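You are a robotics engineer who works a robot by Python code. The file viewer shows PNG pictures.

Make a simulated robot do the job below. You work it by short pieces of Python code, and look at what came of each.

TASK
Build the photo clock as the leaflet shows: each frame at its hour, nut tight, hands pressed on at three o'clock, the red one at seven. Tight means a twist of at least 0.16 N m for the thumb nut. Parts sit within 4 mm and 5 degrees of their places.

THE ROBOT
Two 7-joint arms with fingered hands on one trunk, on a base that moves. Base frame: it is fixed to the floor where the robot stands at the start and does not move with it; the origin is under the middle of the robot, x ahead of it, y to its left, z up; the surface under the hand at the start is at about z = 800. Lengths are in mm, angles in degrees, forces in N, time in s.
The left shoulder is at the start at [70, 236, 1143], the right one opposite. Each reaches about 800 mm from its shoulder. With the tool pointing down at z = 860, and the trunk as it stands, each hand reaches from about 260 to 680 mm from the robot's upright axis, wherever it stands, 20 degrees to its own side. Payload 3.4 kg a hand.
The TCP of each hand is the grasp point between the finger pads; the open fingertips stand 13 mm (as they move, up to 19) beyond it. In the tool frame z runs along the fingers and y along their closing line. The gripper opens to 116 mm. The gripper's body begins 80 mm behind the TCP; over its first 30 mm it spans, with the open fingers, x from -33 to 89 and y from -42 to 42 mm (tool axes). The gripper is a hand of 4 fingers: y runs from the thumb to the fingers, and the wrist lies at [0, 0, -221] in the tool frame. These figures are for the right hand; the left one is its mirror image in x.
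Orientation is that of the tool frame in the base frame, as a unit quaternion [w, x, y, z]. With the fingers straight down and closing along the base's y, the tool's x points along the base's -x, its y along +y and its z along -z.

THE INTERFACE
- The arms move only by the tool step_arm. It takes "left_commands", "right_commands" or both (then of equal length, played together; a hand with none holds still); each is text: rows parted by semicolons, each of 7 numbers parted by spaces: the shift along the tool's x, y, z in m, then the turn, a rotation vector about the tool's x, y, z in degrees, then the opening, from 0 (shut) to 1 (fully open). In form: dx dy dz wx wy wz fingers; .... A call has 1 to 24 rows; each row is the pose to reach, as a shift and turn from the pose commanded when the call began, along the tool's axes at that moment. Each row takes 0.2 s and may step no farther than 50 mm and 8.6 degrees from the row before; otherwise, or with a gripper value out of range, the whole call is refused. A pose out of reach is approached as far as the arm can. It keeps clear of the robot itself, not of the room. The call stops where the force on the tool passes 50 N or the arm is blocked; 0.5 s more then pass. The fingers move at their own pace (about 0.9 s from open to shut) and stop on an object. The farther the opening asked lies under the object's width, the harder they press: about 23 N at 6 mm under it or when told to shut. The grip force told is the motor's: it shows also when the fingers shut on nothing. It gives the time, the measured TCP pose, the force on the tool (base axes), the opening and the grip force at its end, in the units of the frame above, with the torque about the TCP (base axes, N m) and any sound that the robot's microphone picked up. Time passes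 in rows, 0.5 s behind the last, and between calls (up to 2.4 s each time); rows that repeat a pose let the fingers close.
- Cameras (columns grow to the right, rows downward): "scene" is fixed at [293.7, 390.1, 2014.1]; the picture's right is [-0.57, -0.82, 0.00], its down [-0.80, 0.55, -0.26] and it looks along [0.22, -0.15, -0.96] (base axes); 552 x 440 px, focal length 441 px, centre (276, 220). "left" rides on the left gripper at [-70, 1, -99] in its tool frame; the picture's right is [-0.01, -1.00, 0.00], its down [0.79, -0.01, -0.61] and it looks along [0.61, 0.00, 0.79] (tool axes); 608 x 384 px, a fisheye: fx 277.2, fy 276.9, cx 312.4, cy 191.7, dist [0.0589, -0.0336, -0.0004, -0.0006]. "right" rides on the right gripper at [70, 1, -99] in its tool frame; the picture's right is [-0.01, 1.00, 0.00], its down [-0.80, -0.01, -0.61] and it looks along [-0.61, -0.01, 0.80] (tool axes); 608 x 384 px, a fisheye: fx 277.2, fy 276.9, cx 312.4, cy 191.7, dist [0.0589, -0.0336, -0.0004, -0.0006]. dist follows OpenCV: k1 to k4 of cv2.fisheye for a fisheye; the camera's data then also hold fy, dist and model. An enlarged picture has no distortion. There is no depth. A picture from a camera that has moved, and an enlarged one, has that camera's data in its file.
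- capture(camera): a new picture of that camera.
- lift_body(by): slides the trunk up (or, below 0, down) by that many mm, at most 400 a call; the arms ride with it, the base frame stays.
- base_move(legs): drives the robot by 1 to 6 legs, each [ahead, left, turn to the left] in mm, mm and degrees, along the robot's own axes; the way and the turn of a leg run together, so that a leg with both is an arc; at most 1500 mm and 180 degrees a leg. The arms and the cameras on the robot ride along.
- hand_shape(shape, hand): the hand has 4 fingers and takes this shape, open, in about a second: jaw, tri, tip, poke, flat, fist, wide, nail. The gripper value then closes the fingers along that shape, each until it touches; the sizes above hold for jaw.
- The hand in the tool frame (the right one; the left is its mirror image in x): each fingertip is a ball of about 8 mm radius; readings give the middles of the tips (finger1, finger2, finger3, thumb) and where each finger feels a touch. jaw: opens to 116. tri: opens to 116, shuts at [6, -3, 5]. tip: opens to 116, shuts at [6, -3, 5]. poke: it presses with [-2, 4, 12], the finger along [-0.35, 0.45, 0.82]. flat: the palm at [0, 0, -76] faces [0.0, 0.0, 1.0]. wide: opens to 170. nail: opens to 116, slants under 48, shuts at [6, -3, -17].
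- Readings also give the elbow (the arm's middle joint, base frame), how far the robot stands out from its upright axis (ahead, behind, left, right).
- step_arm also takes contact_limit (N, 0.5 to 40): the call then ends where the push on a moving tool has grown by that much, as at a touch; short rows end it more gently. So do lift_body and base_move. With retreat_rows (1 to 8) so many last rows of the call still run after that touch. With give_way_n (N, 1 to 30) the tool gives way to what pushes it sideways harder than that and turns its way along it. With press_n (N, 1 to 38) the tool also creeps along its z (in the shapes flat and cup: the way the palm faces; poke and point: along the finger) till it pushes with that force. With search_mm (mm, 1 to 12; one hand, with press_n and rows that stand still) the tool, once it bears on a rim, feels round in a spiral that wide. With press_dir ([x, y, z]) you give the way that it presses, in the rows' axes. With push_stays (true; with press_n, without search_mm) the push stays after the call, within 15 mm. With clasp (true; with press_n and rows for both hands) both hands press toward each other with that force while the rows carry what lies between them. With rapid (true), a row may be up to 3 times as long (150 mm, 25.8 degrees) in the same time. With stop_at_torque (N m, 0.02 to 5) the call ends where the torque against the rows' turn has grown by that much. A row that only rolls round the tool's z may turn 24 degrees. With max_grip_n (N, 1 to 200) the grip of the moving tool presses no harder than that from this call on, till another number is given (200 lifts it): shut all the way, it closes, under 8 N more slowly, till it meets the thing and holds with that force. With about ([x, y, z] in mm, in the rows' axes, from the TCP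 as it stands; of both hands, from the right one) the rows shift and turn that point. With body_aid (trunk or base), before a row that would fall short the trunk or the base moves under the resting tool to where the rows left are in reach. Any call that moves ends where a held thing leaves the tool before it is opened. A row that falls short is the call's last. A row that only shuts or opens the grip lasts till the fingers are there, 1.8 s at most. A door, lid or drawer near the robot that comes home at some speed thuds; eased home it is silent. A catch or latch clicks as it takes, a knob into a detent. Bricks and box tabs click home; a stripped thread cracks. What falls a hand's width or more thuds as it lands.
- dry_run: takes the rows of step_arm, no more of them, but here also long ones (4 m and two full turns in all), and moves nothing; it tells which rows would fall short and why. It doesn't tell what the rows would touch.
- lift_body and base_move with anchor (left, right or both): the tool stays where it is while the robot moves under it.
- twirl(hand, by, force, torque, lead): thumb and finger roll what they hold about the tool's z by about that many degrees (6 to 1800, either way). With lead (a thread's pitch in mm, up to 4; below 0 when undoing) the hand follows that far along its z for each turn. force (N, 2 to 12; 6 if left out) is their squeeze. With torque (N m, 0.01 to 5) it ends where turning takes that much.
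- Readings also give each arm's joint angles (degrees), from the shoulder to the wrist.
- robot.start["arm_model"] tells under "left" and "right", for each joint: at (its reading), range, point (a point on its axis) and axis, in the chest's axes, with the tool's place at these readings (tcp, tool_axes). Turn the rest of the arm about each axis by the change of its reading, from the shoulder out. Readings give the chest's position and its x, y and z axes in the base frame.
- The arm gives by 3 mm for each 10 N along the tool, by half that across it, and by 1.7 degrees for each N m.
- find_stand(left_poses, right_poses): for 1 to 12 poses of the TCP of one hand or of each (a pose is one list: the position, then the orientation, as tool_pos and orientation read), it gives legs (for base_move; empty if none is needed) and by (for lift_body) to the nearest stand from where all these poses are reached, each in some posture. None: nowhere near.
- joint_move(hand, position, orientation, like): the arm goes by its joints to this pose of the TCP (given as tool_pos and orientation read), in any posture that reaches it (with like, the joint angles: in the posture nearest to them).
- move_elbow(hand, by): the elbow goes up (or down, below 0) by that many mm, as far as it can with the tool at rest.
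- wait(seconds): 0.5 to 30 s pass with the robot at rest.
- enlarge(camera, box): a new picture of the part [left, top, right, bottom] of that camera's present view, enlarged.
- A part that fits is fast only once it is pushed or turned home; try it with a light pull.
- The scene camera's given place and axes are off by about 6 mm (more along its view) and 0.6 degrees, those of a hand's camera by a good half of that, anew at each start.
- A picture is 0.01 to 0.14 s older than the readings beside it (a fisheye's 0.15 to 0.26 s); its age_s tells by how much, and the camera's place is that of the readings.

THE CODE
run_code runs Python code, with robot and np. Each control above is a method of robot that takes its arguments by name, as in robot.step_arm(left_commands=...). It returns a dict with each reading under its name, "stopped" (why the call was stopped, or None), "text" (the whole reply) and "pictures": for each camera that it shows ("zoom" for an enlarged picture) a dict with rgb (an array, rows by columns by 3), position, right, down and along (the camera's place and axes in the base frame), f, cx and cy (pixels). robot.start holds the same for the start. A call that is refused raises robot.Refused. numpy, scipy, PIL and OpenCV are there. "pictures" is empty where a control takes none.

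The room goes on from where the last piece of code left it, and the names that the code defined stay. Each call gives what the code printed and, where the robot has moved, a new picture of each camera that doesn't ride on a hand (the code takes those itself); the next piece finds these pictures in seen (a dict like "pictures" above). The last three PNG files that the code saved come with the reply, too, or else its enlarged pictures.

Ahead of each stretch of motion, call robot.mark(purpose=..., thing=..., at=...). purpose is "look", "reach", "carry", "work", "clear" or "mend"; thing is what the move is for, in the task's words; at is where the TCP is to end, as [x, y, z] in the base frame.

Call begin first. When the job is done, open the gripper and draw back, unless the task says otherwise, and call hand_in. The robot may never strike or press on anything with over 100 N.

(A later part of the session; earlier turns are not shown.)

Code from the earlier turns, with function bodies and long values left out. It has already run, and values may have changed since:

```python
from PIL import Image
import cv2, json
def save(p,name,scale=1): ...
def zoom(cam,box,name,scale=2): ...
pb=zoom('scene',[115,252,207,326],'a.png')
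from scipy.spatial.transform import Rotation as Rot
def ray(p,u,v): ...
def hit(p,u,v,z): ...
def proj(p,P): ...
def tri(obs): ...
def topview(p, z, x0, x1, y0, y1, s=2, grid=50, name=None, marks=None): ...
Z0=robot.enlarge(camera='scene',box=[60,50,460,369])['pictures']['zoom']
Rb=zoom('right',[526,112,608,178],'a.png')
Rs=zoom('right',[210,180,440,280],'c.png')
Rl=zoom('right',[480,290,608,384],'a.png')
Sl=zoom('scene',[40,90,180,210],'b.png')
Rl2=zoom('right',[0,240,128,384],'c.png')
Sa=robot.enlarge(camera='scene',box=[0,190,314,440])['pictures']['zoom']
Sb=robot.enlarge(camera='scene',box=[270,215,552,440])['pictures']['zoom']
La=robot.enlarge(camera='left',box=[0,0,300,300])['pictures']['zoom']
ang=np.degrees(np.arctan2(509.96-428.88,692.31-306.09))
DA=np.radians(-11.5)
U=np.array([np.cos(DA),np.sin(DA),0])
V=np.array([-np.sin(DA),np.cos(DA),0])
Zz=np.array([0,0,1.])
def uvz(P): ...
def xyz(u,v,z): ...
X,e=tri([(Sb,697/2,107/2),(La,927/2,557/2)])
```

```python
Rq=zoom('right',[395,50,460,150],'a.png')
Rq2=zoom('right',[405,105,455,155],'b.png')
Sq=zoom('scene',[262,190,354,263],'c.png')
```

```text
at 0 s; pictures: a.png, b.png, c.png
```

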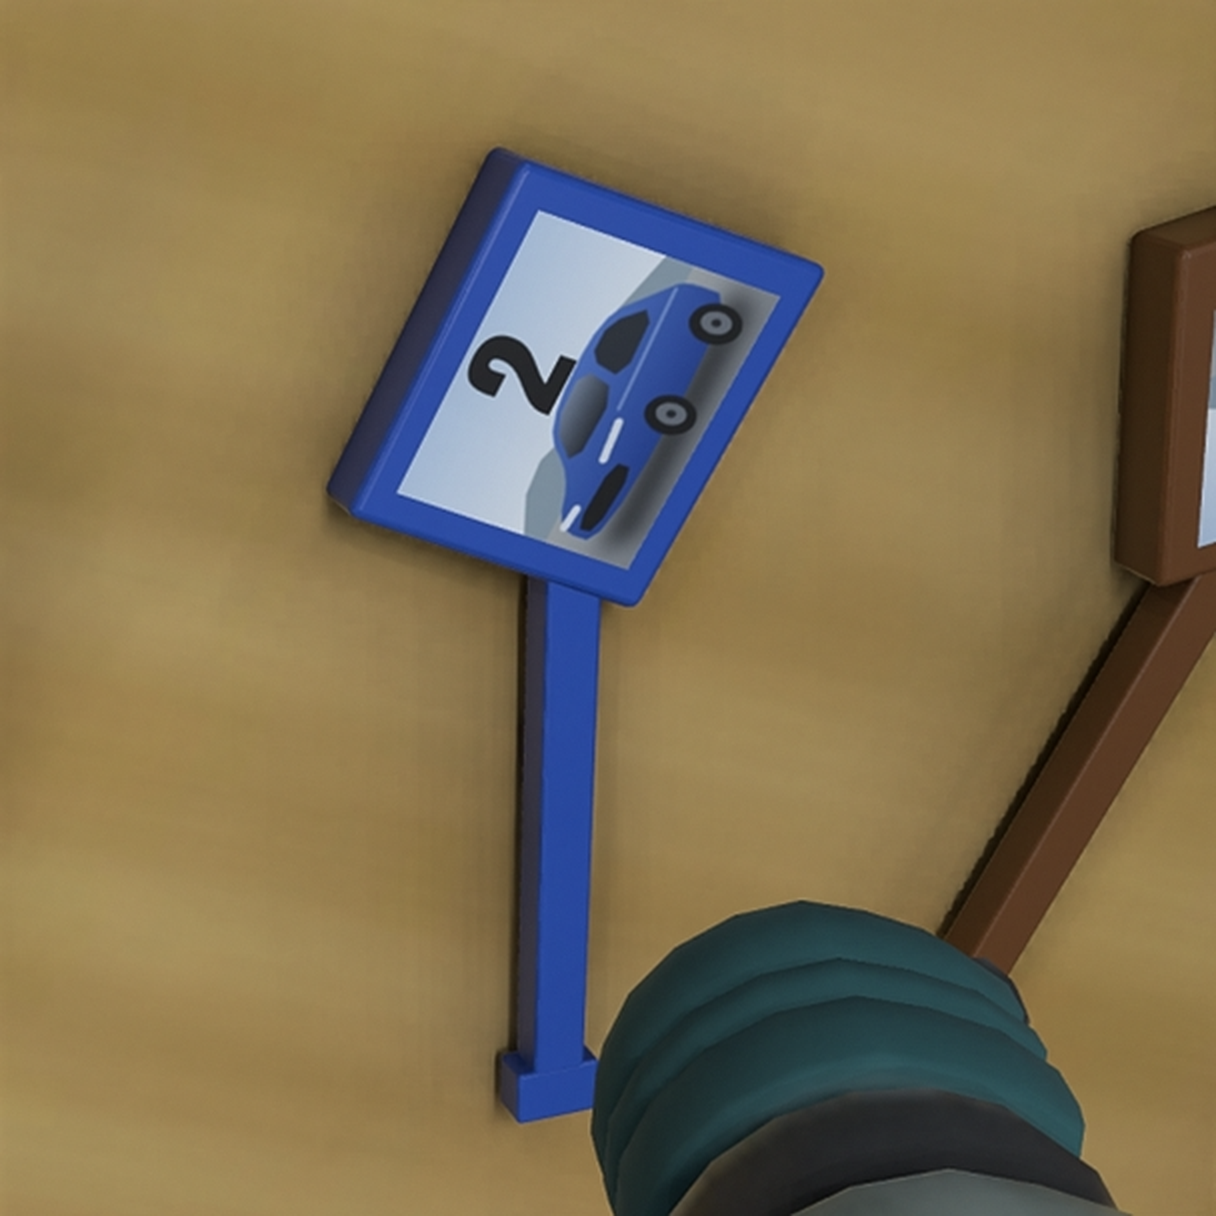

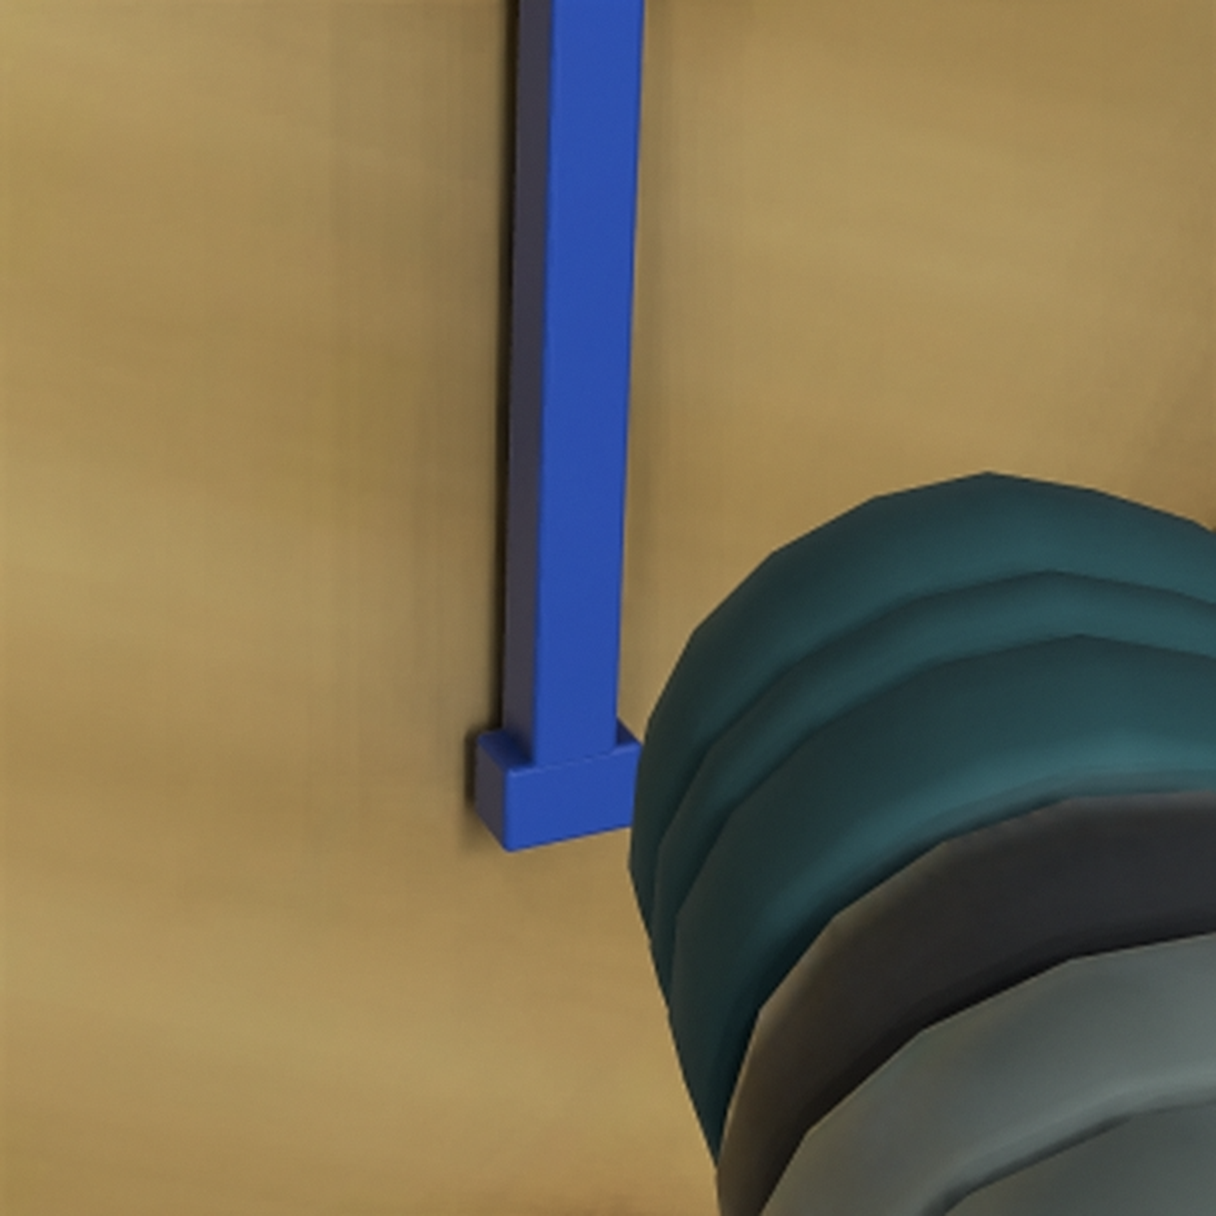

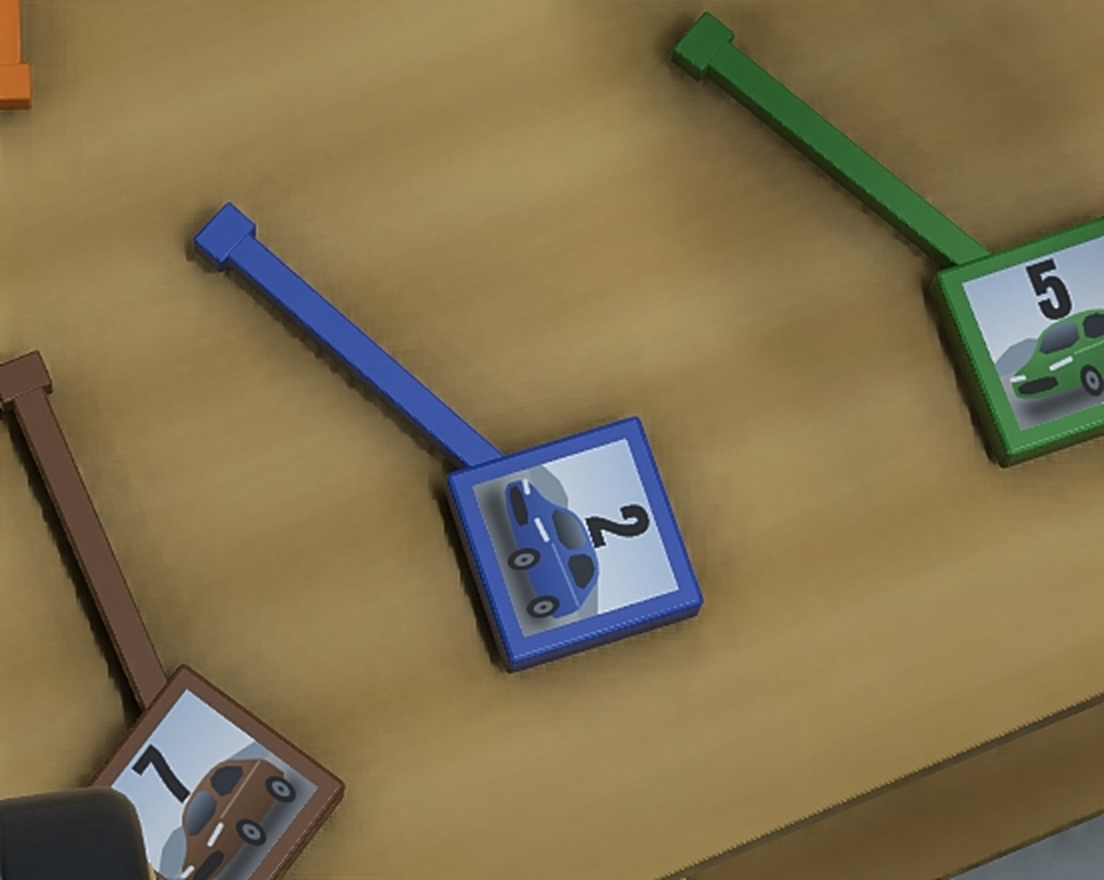

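```python
def T2(pa,a,pb_,b):
    X,e=tri([(pa,a[0]/2,a[1]/2),(pb_,b[0]/2,b[1]/2)]); return X,e
pts={}
for n,a,b in [('photo TL',(625,438),(398,493)),('photo TR',(679,588),(538,211)),('photo BR',(524,637),(781,296)),('photo BL',(472,486),(629,569)),('foot end corner',(229,204),(520,1121)),('foot corner',(255,229),(518,1073))]:
    X,e=T2(Sq,a,Rq,b); pts[n]=X; print(n,X.round(1),np.round(e,1))
print([np.linalg.norm(pts[a]-pts[b]).round(1) for a,b in [('photo TL','photo TR'),('photo TR','photo BR'),('photo BR','photo BL'),('photo BL','photo TL')]])
def vert_h(p,top,bot,ztop):
    T=hit(p,top[0]/2,top[1]/2,ztop); o,d=ray(p,bot[0]/2,bot[1]/2)
    # nearest point on vertical
    t=((T-o)[:2]@d[:2])/(d[:2]@d[:2]); return ztop-(o+t*d)[2]
zt=np.mean([pts[k][2] for k in pts if 'photo' in k]); print('zt',zt)
print('head thick',vert_h(Rq,(527,165),(496,148),zt),vert_h(Rq,(355,514),(327,488),zt))
print('foot thick',vert_h(Rq2,(509,771),(479,733),zt-4),vert_h(Rq2,(509,851),(475,814),zt-4))
for n,q in [('hTL',(355,516)),('hTR',(525,163)),('hBR',(825,268)),('hBL',(636,607))]: print(n,hit(Rq,q[0]/2,q[1]/2,zt).round(1))
zs=pts['foot end corner'][2]
for n,q in [('f1',(229,203)),('f2',(255,229)),('f3',(222,263)),('f4',(195,237)),('s1',(254,238)),('s2',(231,260)),('s3',(501,455)),('s4',(470,465))]: print(n,hit(Sq,q[0]/2,q[1]/2,zs).round(1))
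print('head c',hit(Sq,np.mean([625,679,524,472])/2,np.mean([438,588,637,486])/2,zt).round(1))
# base
zc=805.3
for n,q in [('blk 12/1 outer L',(466,198)),('outer R',(570,182)),('inner R',(555,263)),('inner L',(495,273)),('blk1/2 outer L',(609,187)),('inner L',(596,263)),('inner R',(653,288)),('outer R',(704,221)),('disc',(543,316)),('disc',(541,617)),('rim',(842,450)),('rim',(540,762))]:
    P=hit(pb,q[0]/2,q[1]/2,zc+3 if n not in('disc','rim') else (zc if n=='disc' else 800)); print(n,P.round(1),np.hypot(*(P[:2]-[580,576.4])).round(1))
for n,a,b in [('blk12/1 outer L',(466,198),(411,850)),('blk 1/2 outer L',(609,187),(357,809)),('blk1/2 inner R',(653,288),(426,741)),('blk 3/4 inner',(737,400),(547,597)),('blk 5/6 outer',(671,717),(812,471))]:
    X,e=T2(pb,a,Rb,b); print(n,X.round(1),np.round(e,1))
```

```text
photo TL [491.7 123.2 798.6] [0.2 0.2]
photo TR [454.4 134.1 799. ] [0.2 0.2]
photo BR [465.4 171.3 800.1] [0.1 0.1]
photo BL [502.5 160.1 800.1] [0.3 0.3]
foot end corner [593.4 167.4 799.9] [1.4 1.4]
foot corner [585.1 165.6 798.3] [1.4 1.4]
[np.float64(38.8), np.float64(38.7), np.float64(38.7), np.float64(38.5)]
zt 799.4444158202057
head thick 13.037960399501344 14.543390727584892
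foot thick 8.864295693455347 9.06011008350265
hTL [494.9 117.1 799.4]
hTR [448.1 130.6 799.4]
hBR [461.8 176.7 799.4]
hBL [508.7 163.  799.4]
f1 [592.2 167.9 799.9]
f2 [583.3 166.4 799.9]
f3 [580.8 177.8 799.9]
f4 [589.8 179.4 799.9]
s1 [581.6 167.9 799.9]
s2 [580.2 175.6 799.9]
s3 [504.5 150.2 799.9]
s4 [506.6 157.6 799.9]
head c [478.4 147.2 799.4]
blk 12/1 outer L [641.6 559.5 808.3] 63.9
outer R [631.2 537.8 808.3] 64.2
inner R [617.  550.2 808.3] 45.3
inner L [622.8 562.8 808.3] 44.9
blk1/2 outer L [625.1 530.9 808.3] 64.1
inner L [611.6 542.4 808.3] 46.4
inner R [599.2 534.5 808.3] 46.1
outer R [605.9 516.8 808.3] 64.9
disc [608.7 559.1 805.3] 33.5
disc [549.9 594.3 805.3] 35.0
rim [544.6 518.8 800. ] 67.6
rim [523.2 611.8 800. ] 66.9
blk12/1 outer L [642.7 559.7 806.4] [0.5 0.5]
blk 1/2 outer L [626.7 531.2 805.1] [0.7 0.7]
blk1/2 inner R [600.7 534.7 805.7] [0.8 0.8]
blk 3/4 inner [558.9 532.6 808.5] [7.1 7.1]
blk 5/6 outer [514.3 581.1 806.5] [0.5 0.5]
at 0 s; pictures: none, as the robot has not moved
```

```python
AM=robot.start['arm_model']
def fk(hand,q,full=False):
    m=AM[hand]; R=np.eye(3); t=np.zeros(3); P=[]
    for i in range(7):
        a=np.array(m['axis'][i]); a=a/np.linalg.norm(a); p=np.array(m['point'][i])
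        P.append(R@p+t)
        Ri=Rot.from_rotvec(a*np.radians(q[i]-m['at'][i])).as_matrix()
        t=R@(p-Ri@p)+t; R=R@Ri
    tcp=R@np.array(m['tcp'])+t; Rt=R@np.array(m['tool_axes']).T
    return (tcp,Rt,np.array(P)) if full else (tcp,Rt)
for h in('left','right'):
    t,R,P=fk(h,[0]*7,True); print(h,P.round(1),t.round(1),R.round(2))
def Rdown(yaw):
    # tool pointing down, tool x along base direction yaw (deg)
    c,s=np.cos(np.radians(yaw)),np.sin(np.radians(yaw))
    x=np.array([c,s,0]);z=np.array([0,0,-1.]);return np.stack([x,np.cross(z,x),z],1)
def quat(R):
    q=Rot.from_matrix(R).as_quat(); return [q[3],q[0],q[1],q[2]]
def Rq_(q): return Rot.from_quat([q[1],q[2],q[3],q[0]]).as_matrix()
def pose(P,yaw): return [float(v) for v in list(P)+quat(Rdown(yaw))]
pts_=[(454,680),(540,572),(690,572),(540,722),(390,572),(760,629),(772,458),(792,-5),(418,-51),(666,-50),(415,342)]
ps=[pose(xyz(u,v,815),180) for u,v in pts_]
print(robot.find_stand(left_poses=ps))
print(robot.find_stand(right_poses=ps))
r=robot.dry_run(left_commands="-0.1 0 0.2 0 0 0 1"); print(r)
```

```text
left [[ 6.720e+01  1.678e+02  5.000e-01]
 [ 6.720e+01  2.347e+02  5.000e-01]
 [ 6.740e+01  2.348e+02 -8.160e+01]
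 [ 9.650e+01  2.350e+02 -2.730e+02]
 [ 6.820e+01  2.351e+02 -3.701e+02]
 [ 6.870e+01  2.353e+02 -5.765e+02]
 [ 6.890e+01  2.354e+02 -6.315e+02]] [  69.4  235.6 -797.9] [[ 0.  1.  0.]
 [ 1. -0.  0.]
 [ 0.  0. -1.]]
right [[ 6.720e+01 -1.705e+02  1.000e-01]
 [ 6.720e+01 -2.374e+02  0.000e+00]
 [ 6.740e+01 -2.374e+02 -8.200e+01]
 [ 9.650e+01 -2.371e+02 -2.734e+02]
 [ 6.800e+01 -2.370e+02 -3.706e+02]
 [ 6.850e+01 -2.367e+02 -5.770e+02]
 [ 6.860e+01 -2.366e+02 -6.320e+02]] [  69.  -236.4 -798.4] [[-0.  1.  0.]
 [ 1.  0.  0.]
 [ 0.  0. -1.]]
{'stopped': None, 'text': 'legs: None\nby: None', 'legs': None, 'by': None, 'pictures': {}}
{'stopped': None, 'text': 'legs: None\nby: None', 'legs': None, 'by': None, 'pictures': {}}
{'stopped': None, 'text': 'every row is in reach\nleft fingertips at the last pose, as now bent (base frame): [[503.0, 425.0, 903.0], [465.0, 425.0, 903.0], [465.0, 293.0, 903.0], [503.0, 293.0, 903.0]]', 'every row is in reach': '', 'left fingertips at the last pose, as now bent (base frame)': [[503.0, 425.0, 903.0], [465.0, 425.0, 903.0], [465.0, 293.0, 903.0], [503.0, 293.0, 903.0]], 'pictures': {}}
at 0 s; pictures: scene
```

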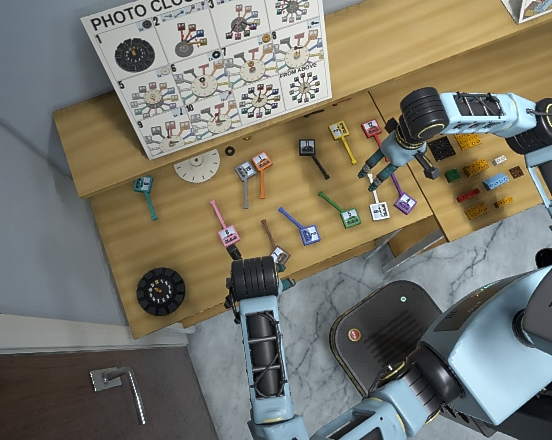

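```python
Sw=zoom('scene',[205,235,305,315],'a.png')
Sw2=zoom('scene',[350,80,480,184],'b.png')
for h in('left','right'):
    q=robot.start[h+'_joint angles']; t,R,P=fk(h,q,True); C=np.array(robot.start['chest position']); A=np.array(robot.start['chest axes']).T
    Pw=P@A.T+C; print(h,Pw.round(0))
    p=Sw if h=='left' else Sw2
    im=np.ascontiguousarray(np.array(Image.open('a.png' if h=='left' else 'b.png')))
    W=Pw[5]; ax=A@np.array(AM[h]['axis'][5]); e1=np.cross(ax,[0,0,1]); e1/=np.linalg.norm(e1); e2=np.cross(ax,e1)
    for s_ in(-35,35):
        c=np.array([W+ax*s_+40*(np.cos(a)*e1+np.sin(a)*e2) for a in np.linspace(0,2*np.pi,60)])
        cv2.polylines(im,[(proj(p,c)*2).astype(np.int32)],True,(255,0,0),1)
    Image.fromarray(im).save('a.png' if h=='left' else 'b.png')
def topuv(p,z,u0,u1,v0,v1,s=2,grid=50,name=None,marks=None):
    q=dict(p); M=np.stack([U,V,Zz]); 
    for k in('position','right','down','along'): q[k]=M@np.array(p[k])
    return topview(q,z,u0,u1,v0,v1,s,grid,name,marks)
topuv(Z0,800,340,860,-150,800,s=1.5,name='c.png');
```

```text
left [[  70.  169. 1143.]
 [  70.  236. 1143.]
 [  72.  308. 1183.]
 [ 102.  470. 1284.]
 [ 198.  449. 1309.]
 [ 382.  358. 1330.]
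 [ 382.  358. 1275.]]
right [[  70. -169. 1143.]
 [  70. -236. 1143.]
 [ 148. -258. 1159.]
 [ 333. -282. 1208.]
 [ 389. -211. 1253.]
 [ 451.  -35. 1341.]
 [ 451.  -34. 1286.]]
at 0 s; pictures: a.png, b.png, c.png
```

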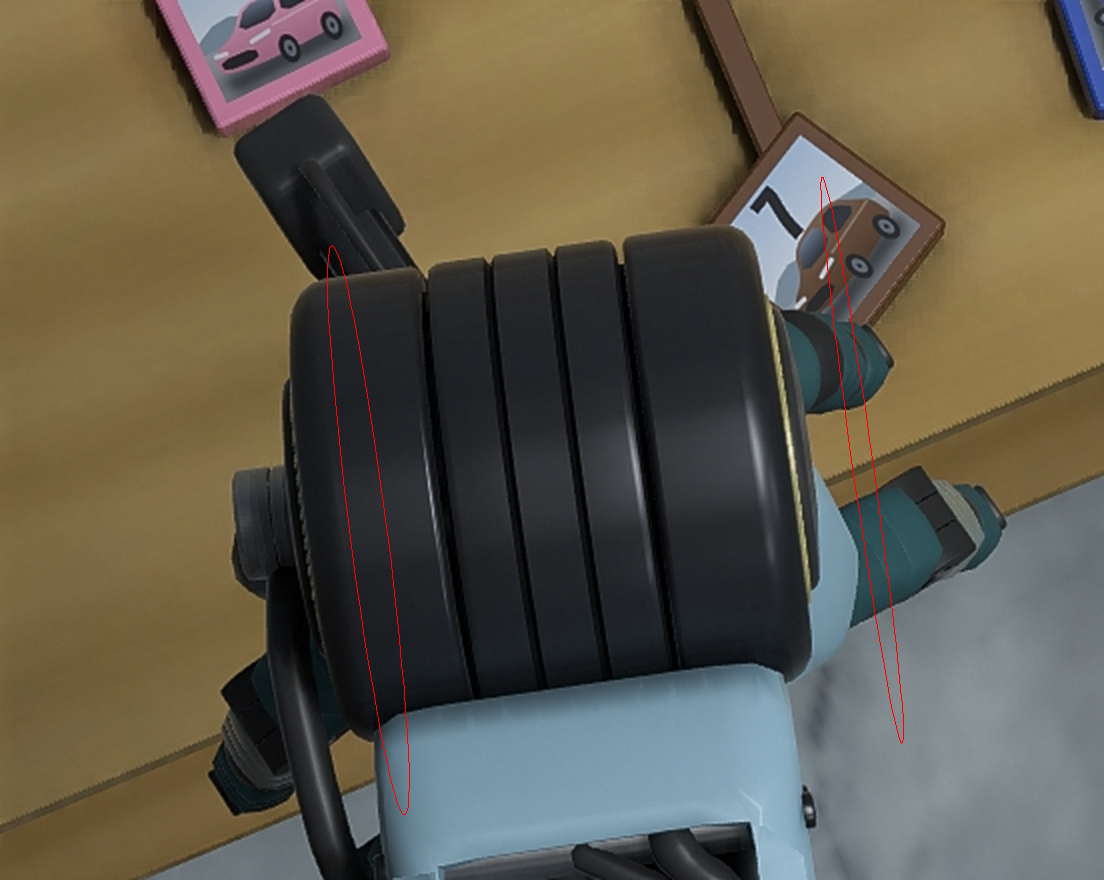

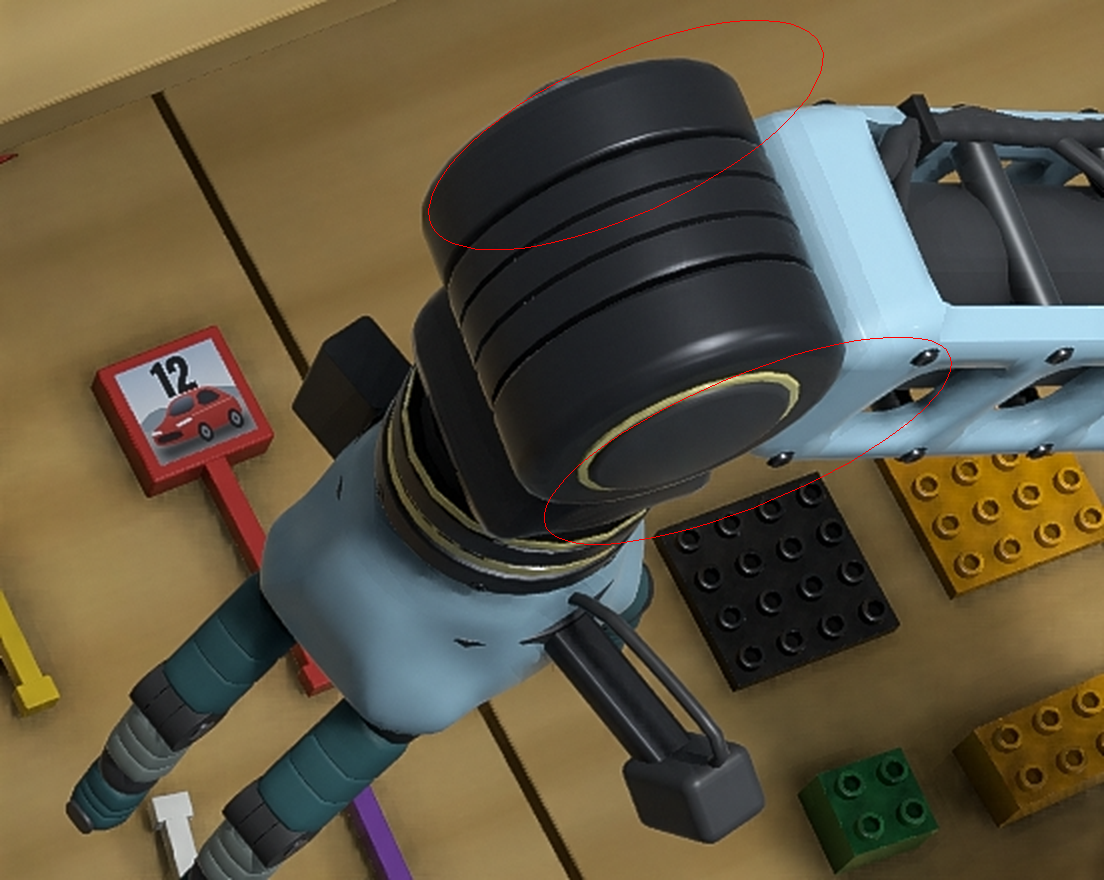

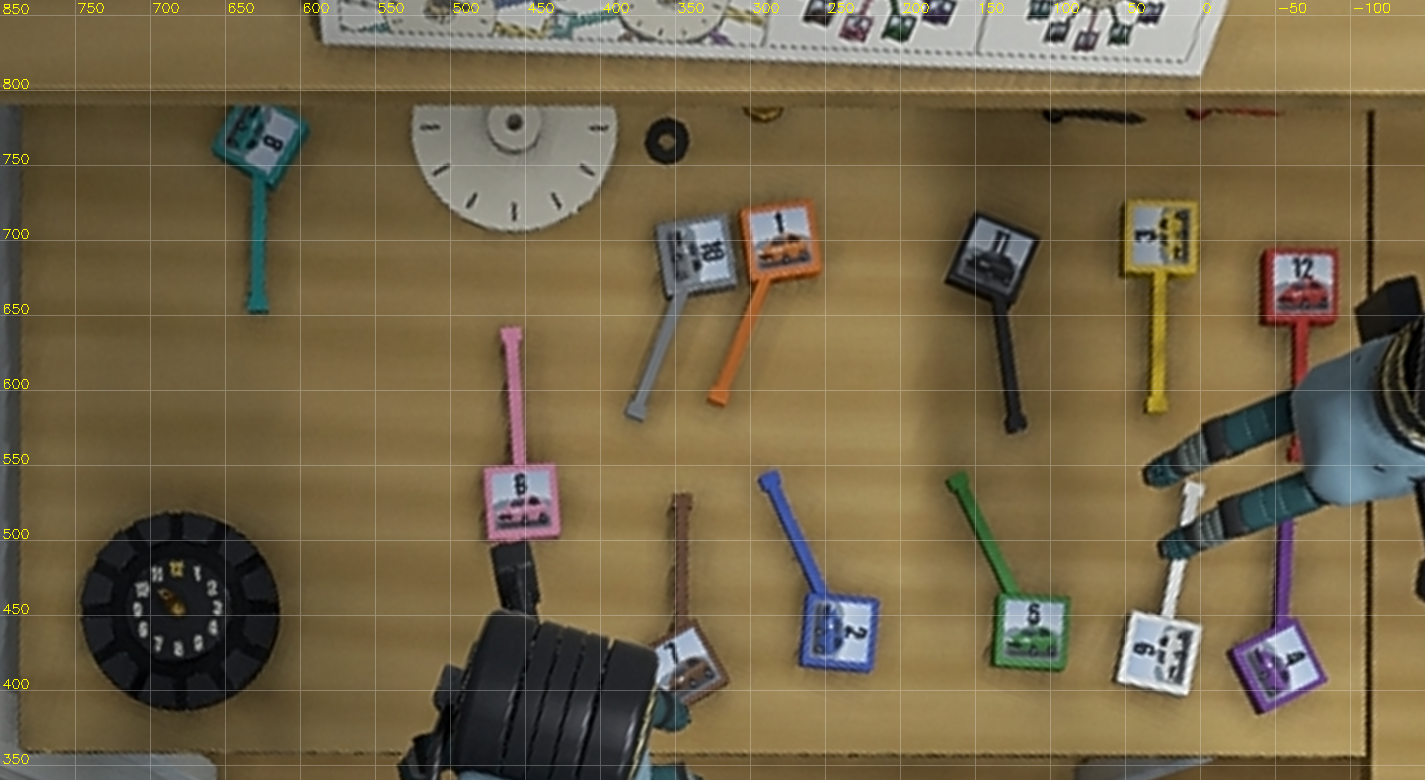

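```python
def plane_u(p,a,b,u):
    o,d=ray(p,a,b); t=(u-o@U)/(d@U); return uvz(o+t*d)
print('brackets',plane_u(Rl,825/2,225/2,853).round(),plane_u(Rl2,770/2,200/2,853).round())
# frames: hour -> (foot uv, head uv)
FR={12:((557,-63),(668,-66)),3:((590,30),(701,27)),11:((576,123),(687,138)),1:((594,322),(699,281)),10:((585,377),(690,336)),8:((656,629),(767,627)),
    6:((637,459),(526,452)),7:((526,345),(415,344)),2:((539,288),(437,241)),5:((539,162),(439,113)),9:((533,6),(423,28)),4:((528,-57),(417,-51))}
from scipy.optimize import least_squares
def ik(hand,P,R,q0,elz=None,w=1.0):
    lo,hi=np.array(AM[hand]['range']).T
    def f(q):
        t,Rt,J=fk(hand,q,True)
        e=np.r_[t-P,Rot.from_matrix(Rt@R.T).as_rotvec()*300]
        return np.r_[e,(J[3,2]-elz)*0.02*w] if elz is not None else np.r_[e,0.002*(q-q0)]
    s=least_squares(f,np.clip(q0,lo+1,hi-1),bounds=(lo,hi),xtol=1e-5,ftol=1e-6)
    return s.x,np.linalg.norm(s.fun[:6])
def geo(stand,zs,wrist,elz):
    # simple two-link geometry in desk frame, elbow on the left at height elz
    u0,v0,psi=stand;c,s=np.cos(np.radians(psi)),np.sin(np.radians(psi))
    Sh=np.array([u0+70*c-236*s,v0+70*s+236*c,zs]); d=wrist-Sh; L=np.linalg.norm(d)
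    if L>576: return L,None,None
    a=(275**2-305**2+L*L)/(2*L); h=np.sqrt(275**2-a*a); n=d/L; left=np.cross(Zz,n); left/=np.linalg.norm(left); up=np.cross(n,left)
    sn=np.clip((elz-(Sh+a*n)[2])/(h*up[2]),-1,1); E=Sh+a*n+h*(sn*up+np.sqrt(1-sn*sn)*left)
    return L,E,np.degrees(np.arctan2(*(wrist-E)[[1,0]]))
CC=np.array([540,572.])
def targets():
    T=[('base',np.array([454,680.]),None)]
    for h in [12,1,2,3,4,5,6,7,8,9,10,11]:
        f,hd=map(np.array,FR[h]); d=(hd-f)/np.linalg.norm(hd-f)
        T.append((f'pick{h}',f+66*d,np.degrees(np.arctan2(-d[1],-d[0]))))
        a=np.radians(-30*h); e=np.array([np.cos(a),np.sin(a)])
        T.append((f'  put{h}',CC+105*e,np.degrees(a)+180))
    for n,p in [('dial',(775,458)),('washer',(767,355)),('nut',(793,290)),('hour',(804,196)),('min',(790,93)),('red',(792,0)),('c',CC)]: T.append((n,np.array(p,float),None))
    return T
wrap=lambda a:(a+180)%360-180
for stand in [(96,200,-35),(96,130,-45)]:
    print(stand)
    for n,p,cd in targets():
        L,E,fd=geo(stand,1050,np.r_[p,1035],1040)
        print(n,p.round(),round(L),None if E is None else (E.round(),round(fd)), None if (cd is None or E is None) else round(wrap(cd-fd+94)))
```

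```text
brackets [ 853. 1011. 1030.] [ 853. -237. 1028.]
(96, 200, -35)
base [454. 680.] 367 (array([ 161.,  596., 1040.]), 16) None
pick12 [623. -65.] 535 (array([ 533.,  226., 1040.]), -73) -15
  put12 [645. 572.] 418 (array([ 344.,  622., 1040.]), -9) -77
pick1 [655. 298.] 371 (array([ 482.,  549., 1040.]), -55) -52
  put1 [631. 520.] 381 (array([ 344.,  622., 1040.]), -20) -96
pick2 [479. 260.] 212 (array([ 464.,  565., 1040.]), -87) -154
  put2 [592. 481.] 330 (array([ 324.,  626., 1040.]), -28) -118
pick3 [656.  28.] 491 (array([ 561.,  318., 1040.]), -72) -16
  put3 [540. 467.] 276 (array([ 281.,  628., 1040.]), -32) -144
pick4 [462. -53.] 442 (array([ 540.,  241., 1040.]), -105) -164
  put4 [488. 481.] 237 (array([ 215.,  618., 1040.]), -27) -179
pick5 [480. 133.] 292 (array([ 553.,  429., 1040.]), -104) -136
  put5 [449. 520.] 232 (array([ 153.,  592., 1040.]), -14) 138
pick6 [571. 455.] 301 (array([ 319.,  626., 1040.]), -34) 132
  put6 [435. 572.] 264 (array([ 130.,  578., 1040.]), -1) 95
pick7 [460. 344.] 172 (array([ 337.,  624., 1040.]), -66) 161
  put7 [449. 624.] 316 (array([ 146.,  588., 1040.]), 7) 57
pick8 [722. 628.] 513 (array([ 419.,  595., 1040.]), 6) -93
  put8 [487. 663.] 368 (array([ 187.,  609., 1040.]), 10) 24
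pick9 [468.  19.] 380 (array([ 560.,  310., 1040.]), -108) -170
  put9 [540. 677.] 410 (array([ 240.,  624., 1040.]), 10) -6
pick10 [646. 353.] 358 (array([ 443.,  580., 1040.]), -48) -59
  put10 [592. 663.] 434 (array([ 290.,  628., 1040.]), 7) -33
pick11 [641. 132.] 417 (array([ 554.,  424., 1040.]), -73) -5
  put11 [631. 624.] 437 (array([ 326.,  625., 1040.]), 0) -56
dial [775. 458.] 498 (array([ 483.,  547., 1040.]), -17) None
washer [767. 355.] 479 (array([ 509.,  518., 1040.]), -32) None
nut [793. 290.] 508 (array([ 541.,  462., 1040.]), -34) None
hour [804. 196.] 539 (array([ 562.,  382., 1040.]), -37) None
min [790.  93.] 565 (array([ 556.,  288., 1040.]), -40) None
red [792.   0.] 615 None None
c [540. 572.] 334 (array([ 239.,  624., 1040.]), -10) None
(96, 130, -45)
base [454. 680.] 455 (array([ 207.,  501., 1040.]), 36) None
pick12 [623. -65.] 441 (array([ 587.,  238., 1040.]), -83) -4
  put12 [645. 572.] 465 (array([ 344.,  520., 1040.]), 10) -96
pick1 [655. 298.] 347 (array([ 425.,  498., 1040.]), -41) -66
  put1 [631. 520.] 419 (array([ 326.,  522., 1040.]), 0) -116
pick2 [479. 260.] 168 (array([ 322.,  522., 1040.]), -59) 178
  put2 [592. 481.] 365 (array([ 290.,  521., 1040.]), -8) -138
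pick3 [656.  28.] 408 (array([ 577.,  323., 1040.]), -75) -13
  put3 [540. 467.] 317 (array([ 238.,  512., 1040.]), -8) -168
pick4 [462. -53.] 336 (array([ 586.,  225., 1040.]), -114) -155
  put4 [488. 481.] 292 (array([ 183.,  490., 1040.]), -2) 156
pick5 [480. 133.] 203 (array([ 512.,  436., 1040.]), -96) -144
  put5 [449. 520.] 305 (array([ 148.,  468., 1040.]), 10) 114
pick6 [571. 455.] 332 (array([ 273.,  519., 1040.]), -12) 110
  put6 [435. 572.] 347 (array([ 148.,  468., 1040.]), 20) 74
pick7 [460. 344.] 177 (array([ 195.,  496., 1040.]), -30) 124
  put7 [449. 624.] 401 (array([ 177.,  487., 1040.]), 27) 37
pick8 [722. 628.] 559 (array([ 454.,  483., 1040.]), 28) -115
  put8 [487. 663.] 451 (array([ 225.,  508., 1040.]), 31) 3
pick9 [468.  19.] 277 (array([ 582.,  302., 1040.]), -112) -165
  put9 [540. 677.] 486 (array([ 278.,  520., 1040.]), 31) -27
pick10 [646. 353.] 351 (array([ 386.,  512., 1040.]), -31) -76
  put10 [592. 663.] 501 (array([ 322.,  522., 1040.]), 28) -54
pick11 [641. 132.] 349 (array([ 530.,  416., 1040.]), -69) -10
  put11 [631. 624.] 494 (array([ 344.,  520., 1040.]), 20) -76
dial [775. 458.] 509 (array([ 470.,  472., 1040.]), -3) None
washer [767. 355.] 467 (array([ 482.,  464., 1040.]), -21) None
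nut [793. 290.] 483 (array([ 520.,  427., 1040.]), -27) None
hour [804. 196.] 495 (array([ 556.,  374., 1040.]), -36) None
min [790.  93.] 502 (array([ 579.,  313., 1040.]), -46) None
red [792.   0.] 540 (array([ 586.,  225., 1040.]), -48) None
c [540. 572.] 397 (array([ 241.,  513., 1040.]), 11) None
at 0 s; pictures: none, as the robot has not moved
```

```python
def to_chest(stand,zs,P_uvz,yaw_desk):
    u0,v0,psi=stand;c,s=np.cos(np.radians(psi)),np.sin(np.radians(psi))
    d=np.array([P_uvz[0]-u0,P_uvz[1]-v0]); return np.array([c*d[0]+s*d[1]-3,-s*d[0]+c*d[1]-1,P_uvz[2]-zs]),Rdown(yaw_desk-psi)
def from_chest(stand,zs,p):
    u0,v0,psi=stand;c,s=np.cos(np.radians(psi)),np.sin(np.radians(psi))
    return np.array([u0+c*p[0]-s*p[1],v0+s*p[0]+c*p[1],p[2]+zs])
def check(stand,zs,names,elz=1010):
    print(stand,zs)
    for n,p,cd in targets():
        if not any(n.strip()==k for k in names): continue
        L,E,fd=geo(stand,zs,np.r_[p,1030],elz)
        if E is None: print(n,'far',round(L)); continue
        P,R=to_chest(stand,zs,np.r_[p,809],fd+86)
        q,e=ik('left',P,R,np.array([10,60,0,90,100,-95,0.]),elz-zs)
        J=fk('left',q,True)[2]
        print(n,round(L),q.round(),round(e,1),from_chest(stand,zs,J[3]).round(),'q7 in/out',None if cd is None else (round(wrap(cd-fd+94+q[6])),round(wrap(cd-fd+274+q[6]))))
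n1=['base']+[a+str(h) for h in(12,1,2,3,4,5,6,7) for a in('pick','put')]
n2=[a+str(h) for h in(8,9,10,11) for a in('pick','put')]+['dial','washer','nut','hour','min','red','c']
check((110,70,-12),1143,n1)
check((96,130,-42),1100,n2,980)
```

```text
(110, 70, -12) 1143
base 468 [-38.  50.  57.  84.  58. -97.   0.] 0.0 [ 190.  524. 1010.] q7 in/out None
pick12 541 [ 56.  -7. -52.  54.  38. -98.  -1.] 0.0 [ 441.  181. 1010.] q7 in/out (-34, 146)
  put12 518 [ 20.  56.   4.  65.  49. -97.  -0.] 0.0 [ 348.  492. 1010.] q7 in/out (-101, 79)
pick1 443 [ 37.  51. -38.  92.  60. -97.   1.] 0.0 [ 393.  457. 1010.] q7 in/out (-75, 105)
  put1 479 [  9.  59.   3.  80.  57. -97.   0.] 0.0 [ 324.  505. 1010.] q7 in/out (-118, 62)
pick2 277 [  2.  63. -22. 135.  58. -97.   0.] 0.0 [ 306.  512. 1010.] q7 in/out (175, -5)
  put2 429 [ -7.  60.  11.  96.  61. -96.   1.] 0.0 [ 287.  518. 1010.] q7 in/out (-138, 42)
pick3 513 [ 57.  12. -58.  67.  51. -97.   0.] 0.0 [ 464.  267. 1010.] q7 in/out (-36, 144)
  put3 378 [-26.  58.  26. 110.  62. -96.   1.] 0.0 [ 238.  526. 1010.] q7 in/out (-164, 16)
pick4 428 [ 60.   9. -81.  96.  61. -96.   1.] 0.0 [ 462.  250. 1010.] q7 in/out (-178, 2)
  put4 344 [-42.  51.  40. 119.  61. -96.   1.] 0.0 [ 183.  522. 1010.] q7 in/out (163, -17)
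pick5 316 [ 47.  47. -68. 126.  60. -97.   1.] 0.0 [ 416.  431. 1010.] q7 in/out (-161, 19)
  put5 341 [-50.  43.  50. 120.  61. -96.   1.] 0.0 [ 142.  511. 1010.] q7 in/out (123, -57)
pick6 399 [-14.  60.  15. 105.  62. -96.   1.] 0.0 [ 271.  522. 1010.] q7 in/out (111, -69)
  put6 371 [-50.  42.  56. 112.  62. -96.   1.] 0.0 [ 134.  509. 1010.] q7 in/out (83, -97)
pick7 265 [ 124.  106. -147.  137.   66.  -81.    9.] 0.1 [ 245.  555. 1090.] q7 in/out (140, -40)
  put7 420 [-45.  46.  56.  99.  61. -96.   1.] 0.0 [ 161.  518. 1010.] q7 in/out (44, -136)
(96, 130, -42) 1100
pick8 561 [  11.   61.   77.   41.    0. -102.   -4.] 0.0 [493. 428. 994.] q7 in/out (-133, 47)
  put8 449 [ -60.   22.   91.   90.   62. -102.    1.] 0.0 [235. 497. 980.] q7 in/out (1, -179)
pick9 298 [  46.   52.  -59.  130.   66. -102.    1.] 0.0 [545. 310. 980.] q7 in/out (-171, 9)
  put9 485 [ -55.   34.   90.   78.   57. -102.    0.] 0.0 [290. 506. 980.] q7 in/out (-30, 150)
pick10 360 [ -46.   50.   55.  115.   66. -102.    1.] 0.0 [378. 495. 980.] q7 in/out (-78, 102)
  put10 501 [ -50.   42.   87.   72.   54. -103.    0.] 0.0 [335. 505. 980.] q7 in/out (-58, 122)
pick11 365 [  12.   63.  -11.  113.   66. -102.    1.] 0.0 [505. 402. 980.] q7 in/out (-14, 166)
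  put11 494 [ -47.   45.   81.   74.   55. -103.    0.] 0.0 [354. 501. 980.] q7 in/out (-80, 100)
dial 514 [  -8.   60.   41.   66.   50. -103.   -0.] 0.0 [472. 440. 980.] q7 in/out None
washer 476 [  -8.   62.   28.   81.   58. -102.    1.] 0.0 [475. 437. 980.] q7 in/out None
nut 493 [  14.   60.    7.   75.   55. -103.    0.] 0.0 [509. 397. 980.] q7 in/out None
hour 507 [  35.   54.  -13.   70.   52. -103.    0.] 0.0 [537. 340. 980.] q7 in/out None
min 516 [  47.   43.  -25.   66.   49. -103.    0.] 0.0 [550. 279. 980.] q7 in/out None
red 555 [  58.   12.    7.   45.    0. -104.   -4.] 0.0 [523. 143. 984.] q7 in/out None
c 397 [ -60.   25.   82.  105.   65. -102.    1.] 0.0 [245. 500. 980.] q7 in/out None
at 0 s; pictures: none, as the robot has not moved
```

```python
from scipy.interpolate import PchipInterpolator, CubicSpline
ST=dict(robot.start); LOG=[]
def upd(r):
    for k,v in r.items():
        if k not in('pictures',): ST[k]=v
    return r
def cur(h='left'): return np.array(ST[h+'_tool_pos'],float),Rq_(ST[h+'_orientation'])
def camdir(R): # left hand: desk-frame direction in which the camera stands
    d=-R[:,0]; return np.degrees(np.arctan2(d@V,d@U))
def Rcam(cd): return Rdown(cd+180+np.degrees(DA))
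def show(r=None,h='left'):
    P,R=cur(h); tilt=np.degrees(np.arccos(-R[2,2]))
    print(f"t={ST.get('t')} stop={ST.get('stopped')} uvz={uvz(P).round(2)} cd={camdir(R):.2f} tilt={tilt:.2f} w={ST[h+'_gripper_width']} gf={ST[h+'_grasp_force']} F={ST[h+'_contact_force']} T={ST[h+'_ft_torque']}")
    print('   q',ST[h+'_joint angles'],'elbow',uvz(ST[h+'_elbow']).round(),'chest z',ST['chest position'][2])
    if r is not None:
        for l in r['text'].split('\n'):
            if not any(l.startswith(x) for x in('t:','left_tool','left_ori','left_contact','left_ft','left_gri','left_gra','left_shape','left_fingertips','left_joint','left_elbow','right_','trunk','robot x','stands','chest')): print('   |',l)
def rowtext(P0,R0,poses):
    out=[]
    for P,R,g in poses:
        d=R0.T@(np.asarray(P)-P0)/1000; w=Rot.from_matrix(R0.T@R).as_rotvec(degrees=True)
        out.append(' '.join(f'{v:.5f}' for v in d)+' '+' '.join(f'{v:.3f}' for v in w)+f' {g:.4f}')
    return '; '.join(out)
def plan(h,wps,g0,vmax=42,wmax=8.0,nmin=2,n=None):
    # wps: list of (P base frame, turn about vertical from now in deg, opening); smooth path, eased ends
    P0,R0=cur(h)
    K=np.array([np.r_[P0,0,g0]]+[np.r_[P,a,g] for P,a,g in wps])
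    seg=np.maximum(np.linalg.norm(np.diff(K[:,:3],axis=0),axis=1)/vmax,np.abs(np.diff(K[:,3]))/wmax); seg=np.maximum(seg,0.3)
    s=np.r_[0,np.cumsum(seg)]; f=PchipInterpolator(s,K)
    ss=np.linspace(0,s[-1],400); Q=f(ss)
    cost=np.maximum(np.linalg.norm(np.diff(Q[:,:3],axis=0),axis=1)/vmax,np.abs(np.diff(Q[:,3]))/wmax)+1e-6; c=np.r_[0,np.cumsum(cost)]
    N=n or max(nmin,int(np.ceil(c[-1]+1.2)))
    wts=np.ones(N)
    if N>=3: wts[0]=0.5; wts[-1]=0.4
    tt=np.cumsum(wts)/wts.sum()*c[-1]
    Q=f(np.interp(tt,c,ss))
    yaw0=np.degrees(np.arctan2(R0[1,0],R0[0,0])); Rv=Rdown(yaw0); tl=Rot.from_matrix(Rv.T@R0).as_rotvec()
    return [(q[:3],Rdown(yaw0+q[3])@Rot.from_rotvec(tl*(1-(i+1)/N)).as_matrix(),float(np.clip(q[4],0,1))) for i,q in enumerate(Q)]
G={'left':1.0,'right':1.0}
def run(poses,h='left',quiet=False,**kw):
    r=None
    for i in range(0,len(poses),24):
        P0,R0=cur(h); r=upd(robot.step_arm(**{h+'_commands':rowtext(P0,R0,poses[i:i+24])},**kw)); G[h]=poses[min(i+23,len(poses)-1)][2]
        if r['stopped']: break
    if not quiet: show(r,h)
    return r
pl=plan('left',[(np.array([330,400,1000.]),-35,1)],1,n=9)
pr=plan('right',[(np.array([330,-330,1100.]),-25,1)],1,n=9)
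tl,tr=rowtext(*cur('left'),pl),rowtext(*cur('right'),pr)
print(robot.dry_run(left_commands=tl,right_commands=tr)['text'])
robot.mark(purpose='reach',thing='clock base',at=[float(v) for v in xyz(454,680,810)])
r=upd(robot.step_arm(left_commands=tl,right_commands=tr)); print(r['text'])
```

```text
every row is in reach
left fingertips at the last pose, as now bent (base frame): [[381.0, 441.0, 997.0], [350.0, 463.0, 997.0], [275.0, 355.0, 997.0], [306.0, 333.0, 997.0]]
right fingertips at the last pose, as now bent (base frame): [[339.0, -262.0, 1095.0], [373.0, -278.0, 1095.0], [318.0, -398.0, 1095.0], [283.0, -382.0, 1095.0]]
t: 3.1
left_tool_pos: [329.2, 399.3, 1002.0]
left_orientation: [-0.001, 0.301, 0.954, -0.001]
left_contact_force: [-0.2, 0.5, -0.3]
left_ft_torque: [-0.01, 0.01, 0.01]
left_gripper_width: 115.9
left_grasp_force: 0.0
left_shape: jaw
left_fingertips: [[-19.6, 66.2, 5.5], [18.5, 66.2, 4.6], [19.5, -66.0, 5.2], [-18.8, -65.7, 5.0]]
left_joint angles: [37.2, 110.8, -29.5, 125.8, 109.0, -87.9, 78.8]
left_elbow: [40.9, 496.5, 1225.4]
right_tool_pos: [328.8, -330.7, 1100.8]
right_orientation: [0.002, 0.215, 0.977, 0.001]
right_contact_force: [-0.4, 0.3, 0.9]
right_ft_torque: [-0.03, -0.01, -0.05]
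right_gripper_width: 115.8
right_grasp_force: 0.1
right_shape: jaw
right_fingertips: [[19.0, 66.7, 5.0], [-18.3, 65.8, 4.9], [-18.5, -65.9, 5.1], [18.4, -66.4, 3.8]]
right_joint angles: [124.6, 83.4, -89.7, 123.3, 114.0, -115.7, -19.6]
right_elbow: [119.7, -502.1, 1177.7]
left joints allow a turn about the tool's z of: [250.0, -110.0]
right joints allow a turn about the tool's z of: [190.0, -150.0]
trunk travel left (down, up): [-650.0, 290.0]
robot x, y, heading: [-1.2, 1.4, -0.0]
stands out: [414.0, 263.0, 568.0, 569.0]
chest position: [1.2, -0.0, 1144.5]
chest axes: [[1.0, 0.0, -0.0014], [0.0, 1.0, -0.0001], [0.0014, 0.0001, 1.0]]
at 3 s; pictures: scene
```

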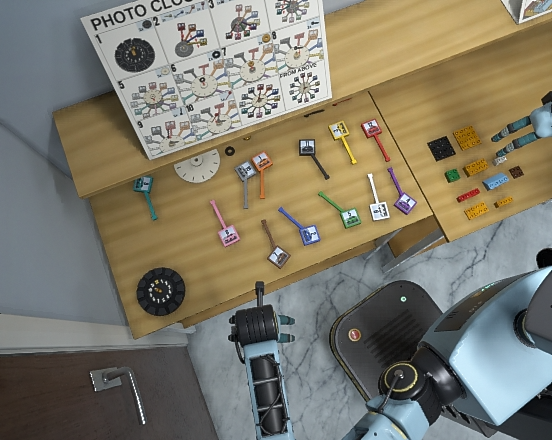

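```python
Z1=[robot.enlarge(camera='scene',box=b)['pictures']['zoom'] for b in ([115,140,285,275],[260,110,430,245],[115,252,207,326])]
L1=robot.capture(camera='left')['pictures']['left']; save(L1,'a.png',2)
R1=robot.capture(camera='right')['pictures']['right']; save(R1,'b.png',2)
zoom('scene',[400,170,552,440],'c.png');
```

```text
at 3 s; pictures: a.png, b.png, c.png
```

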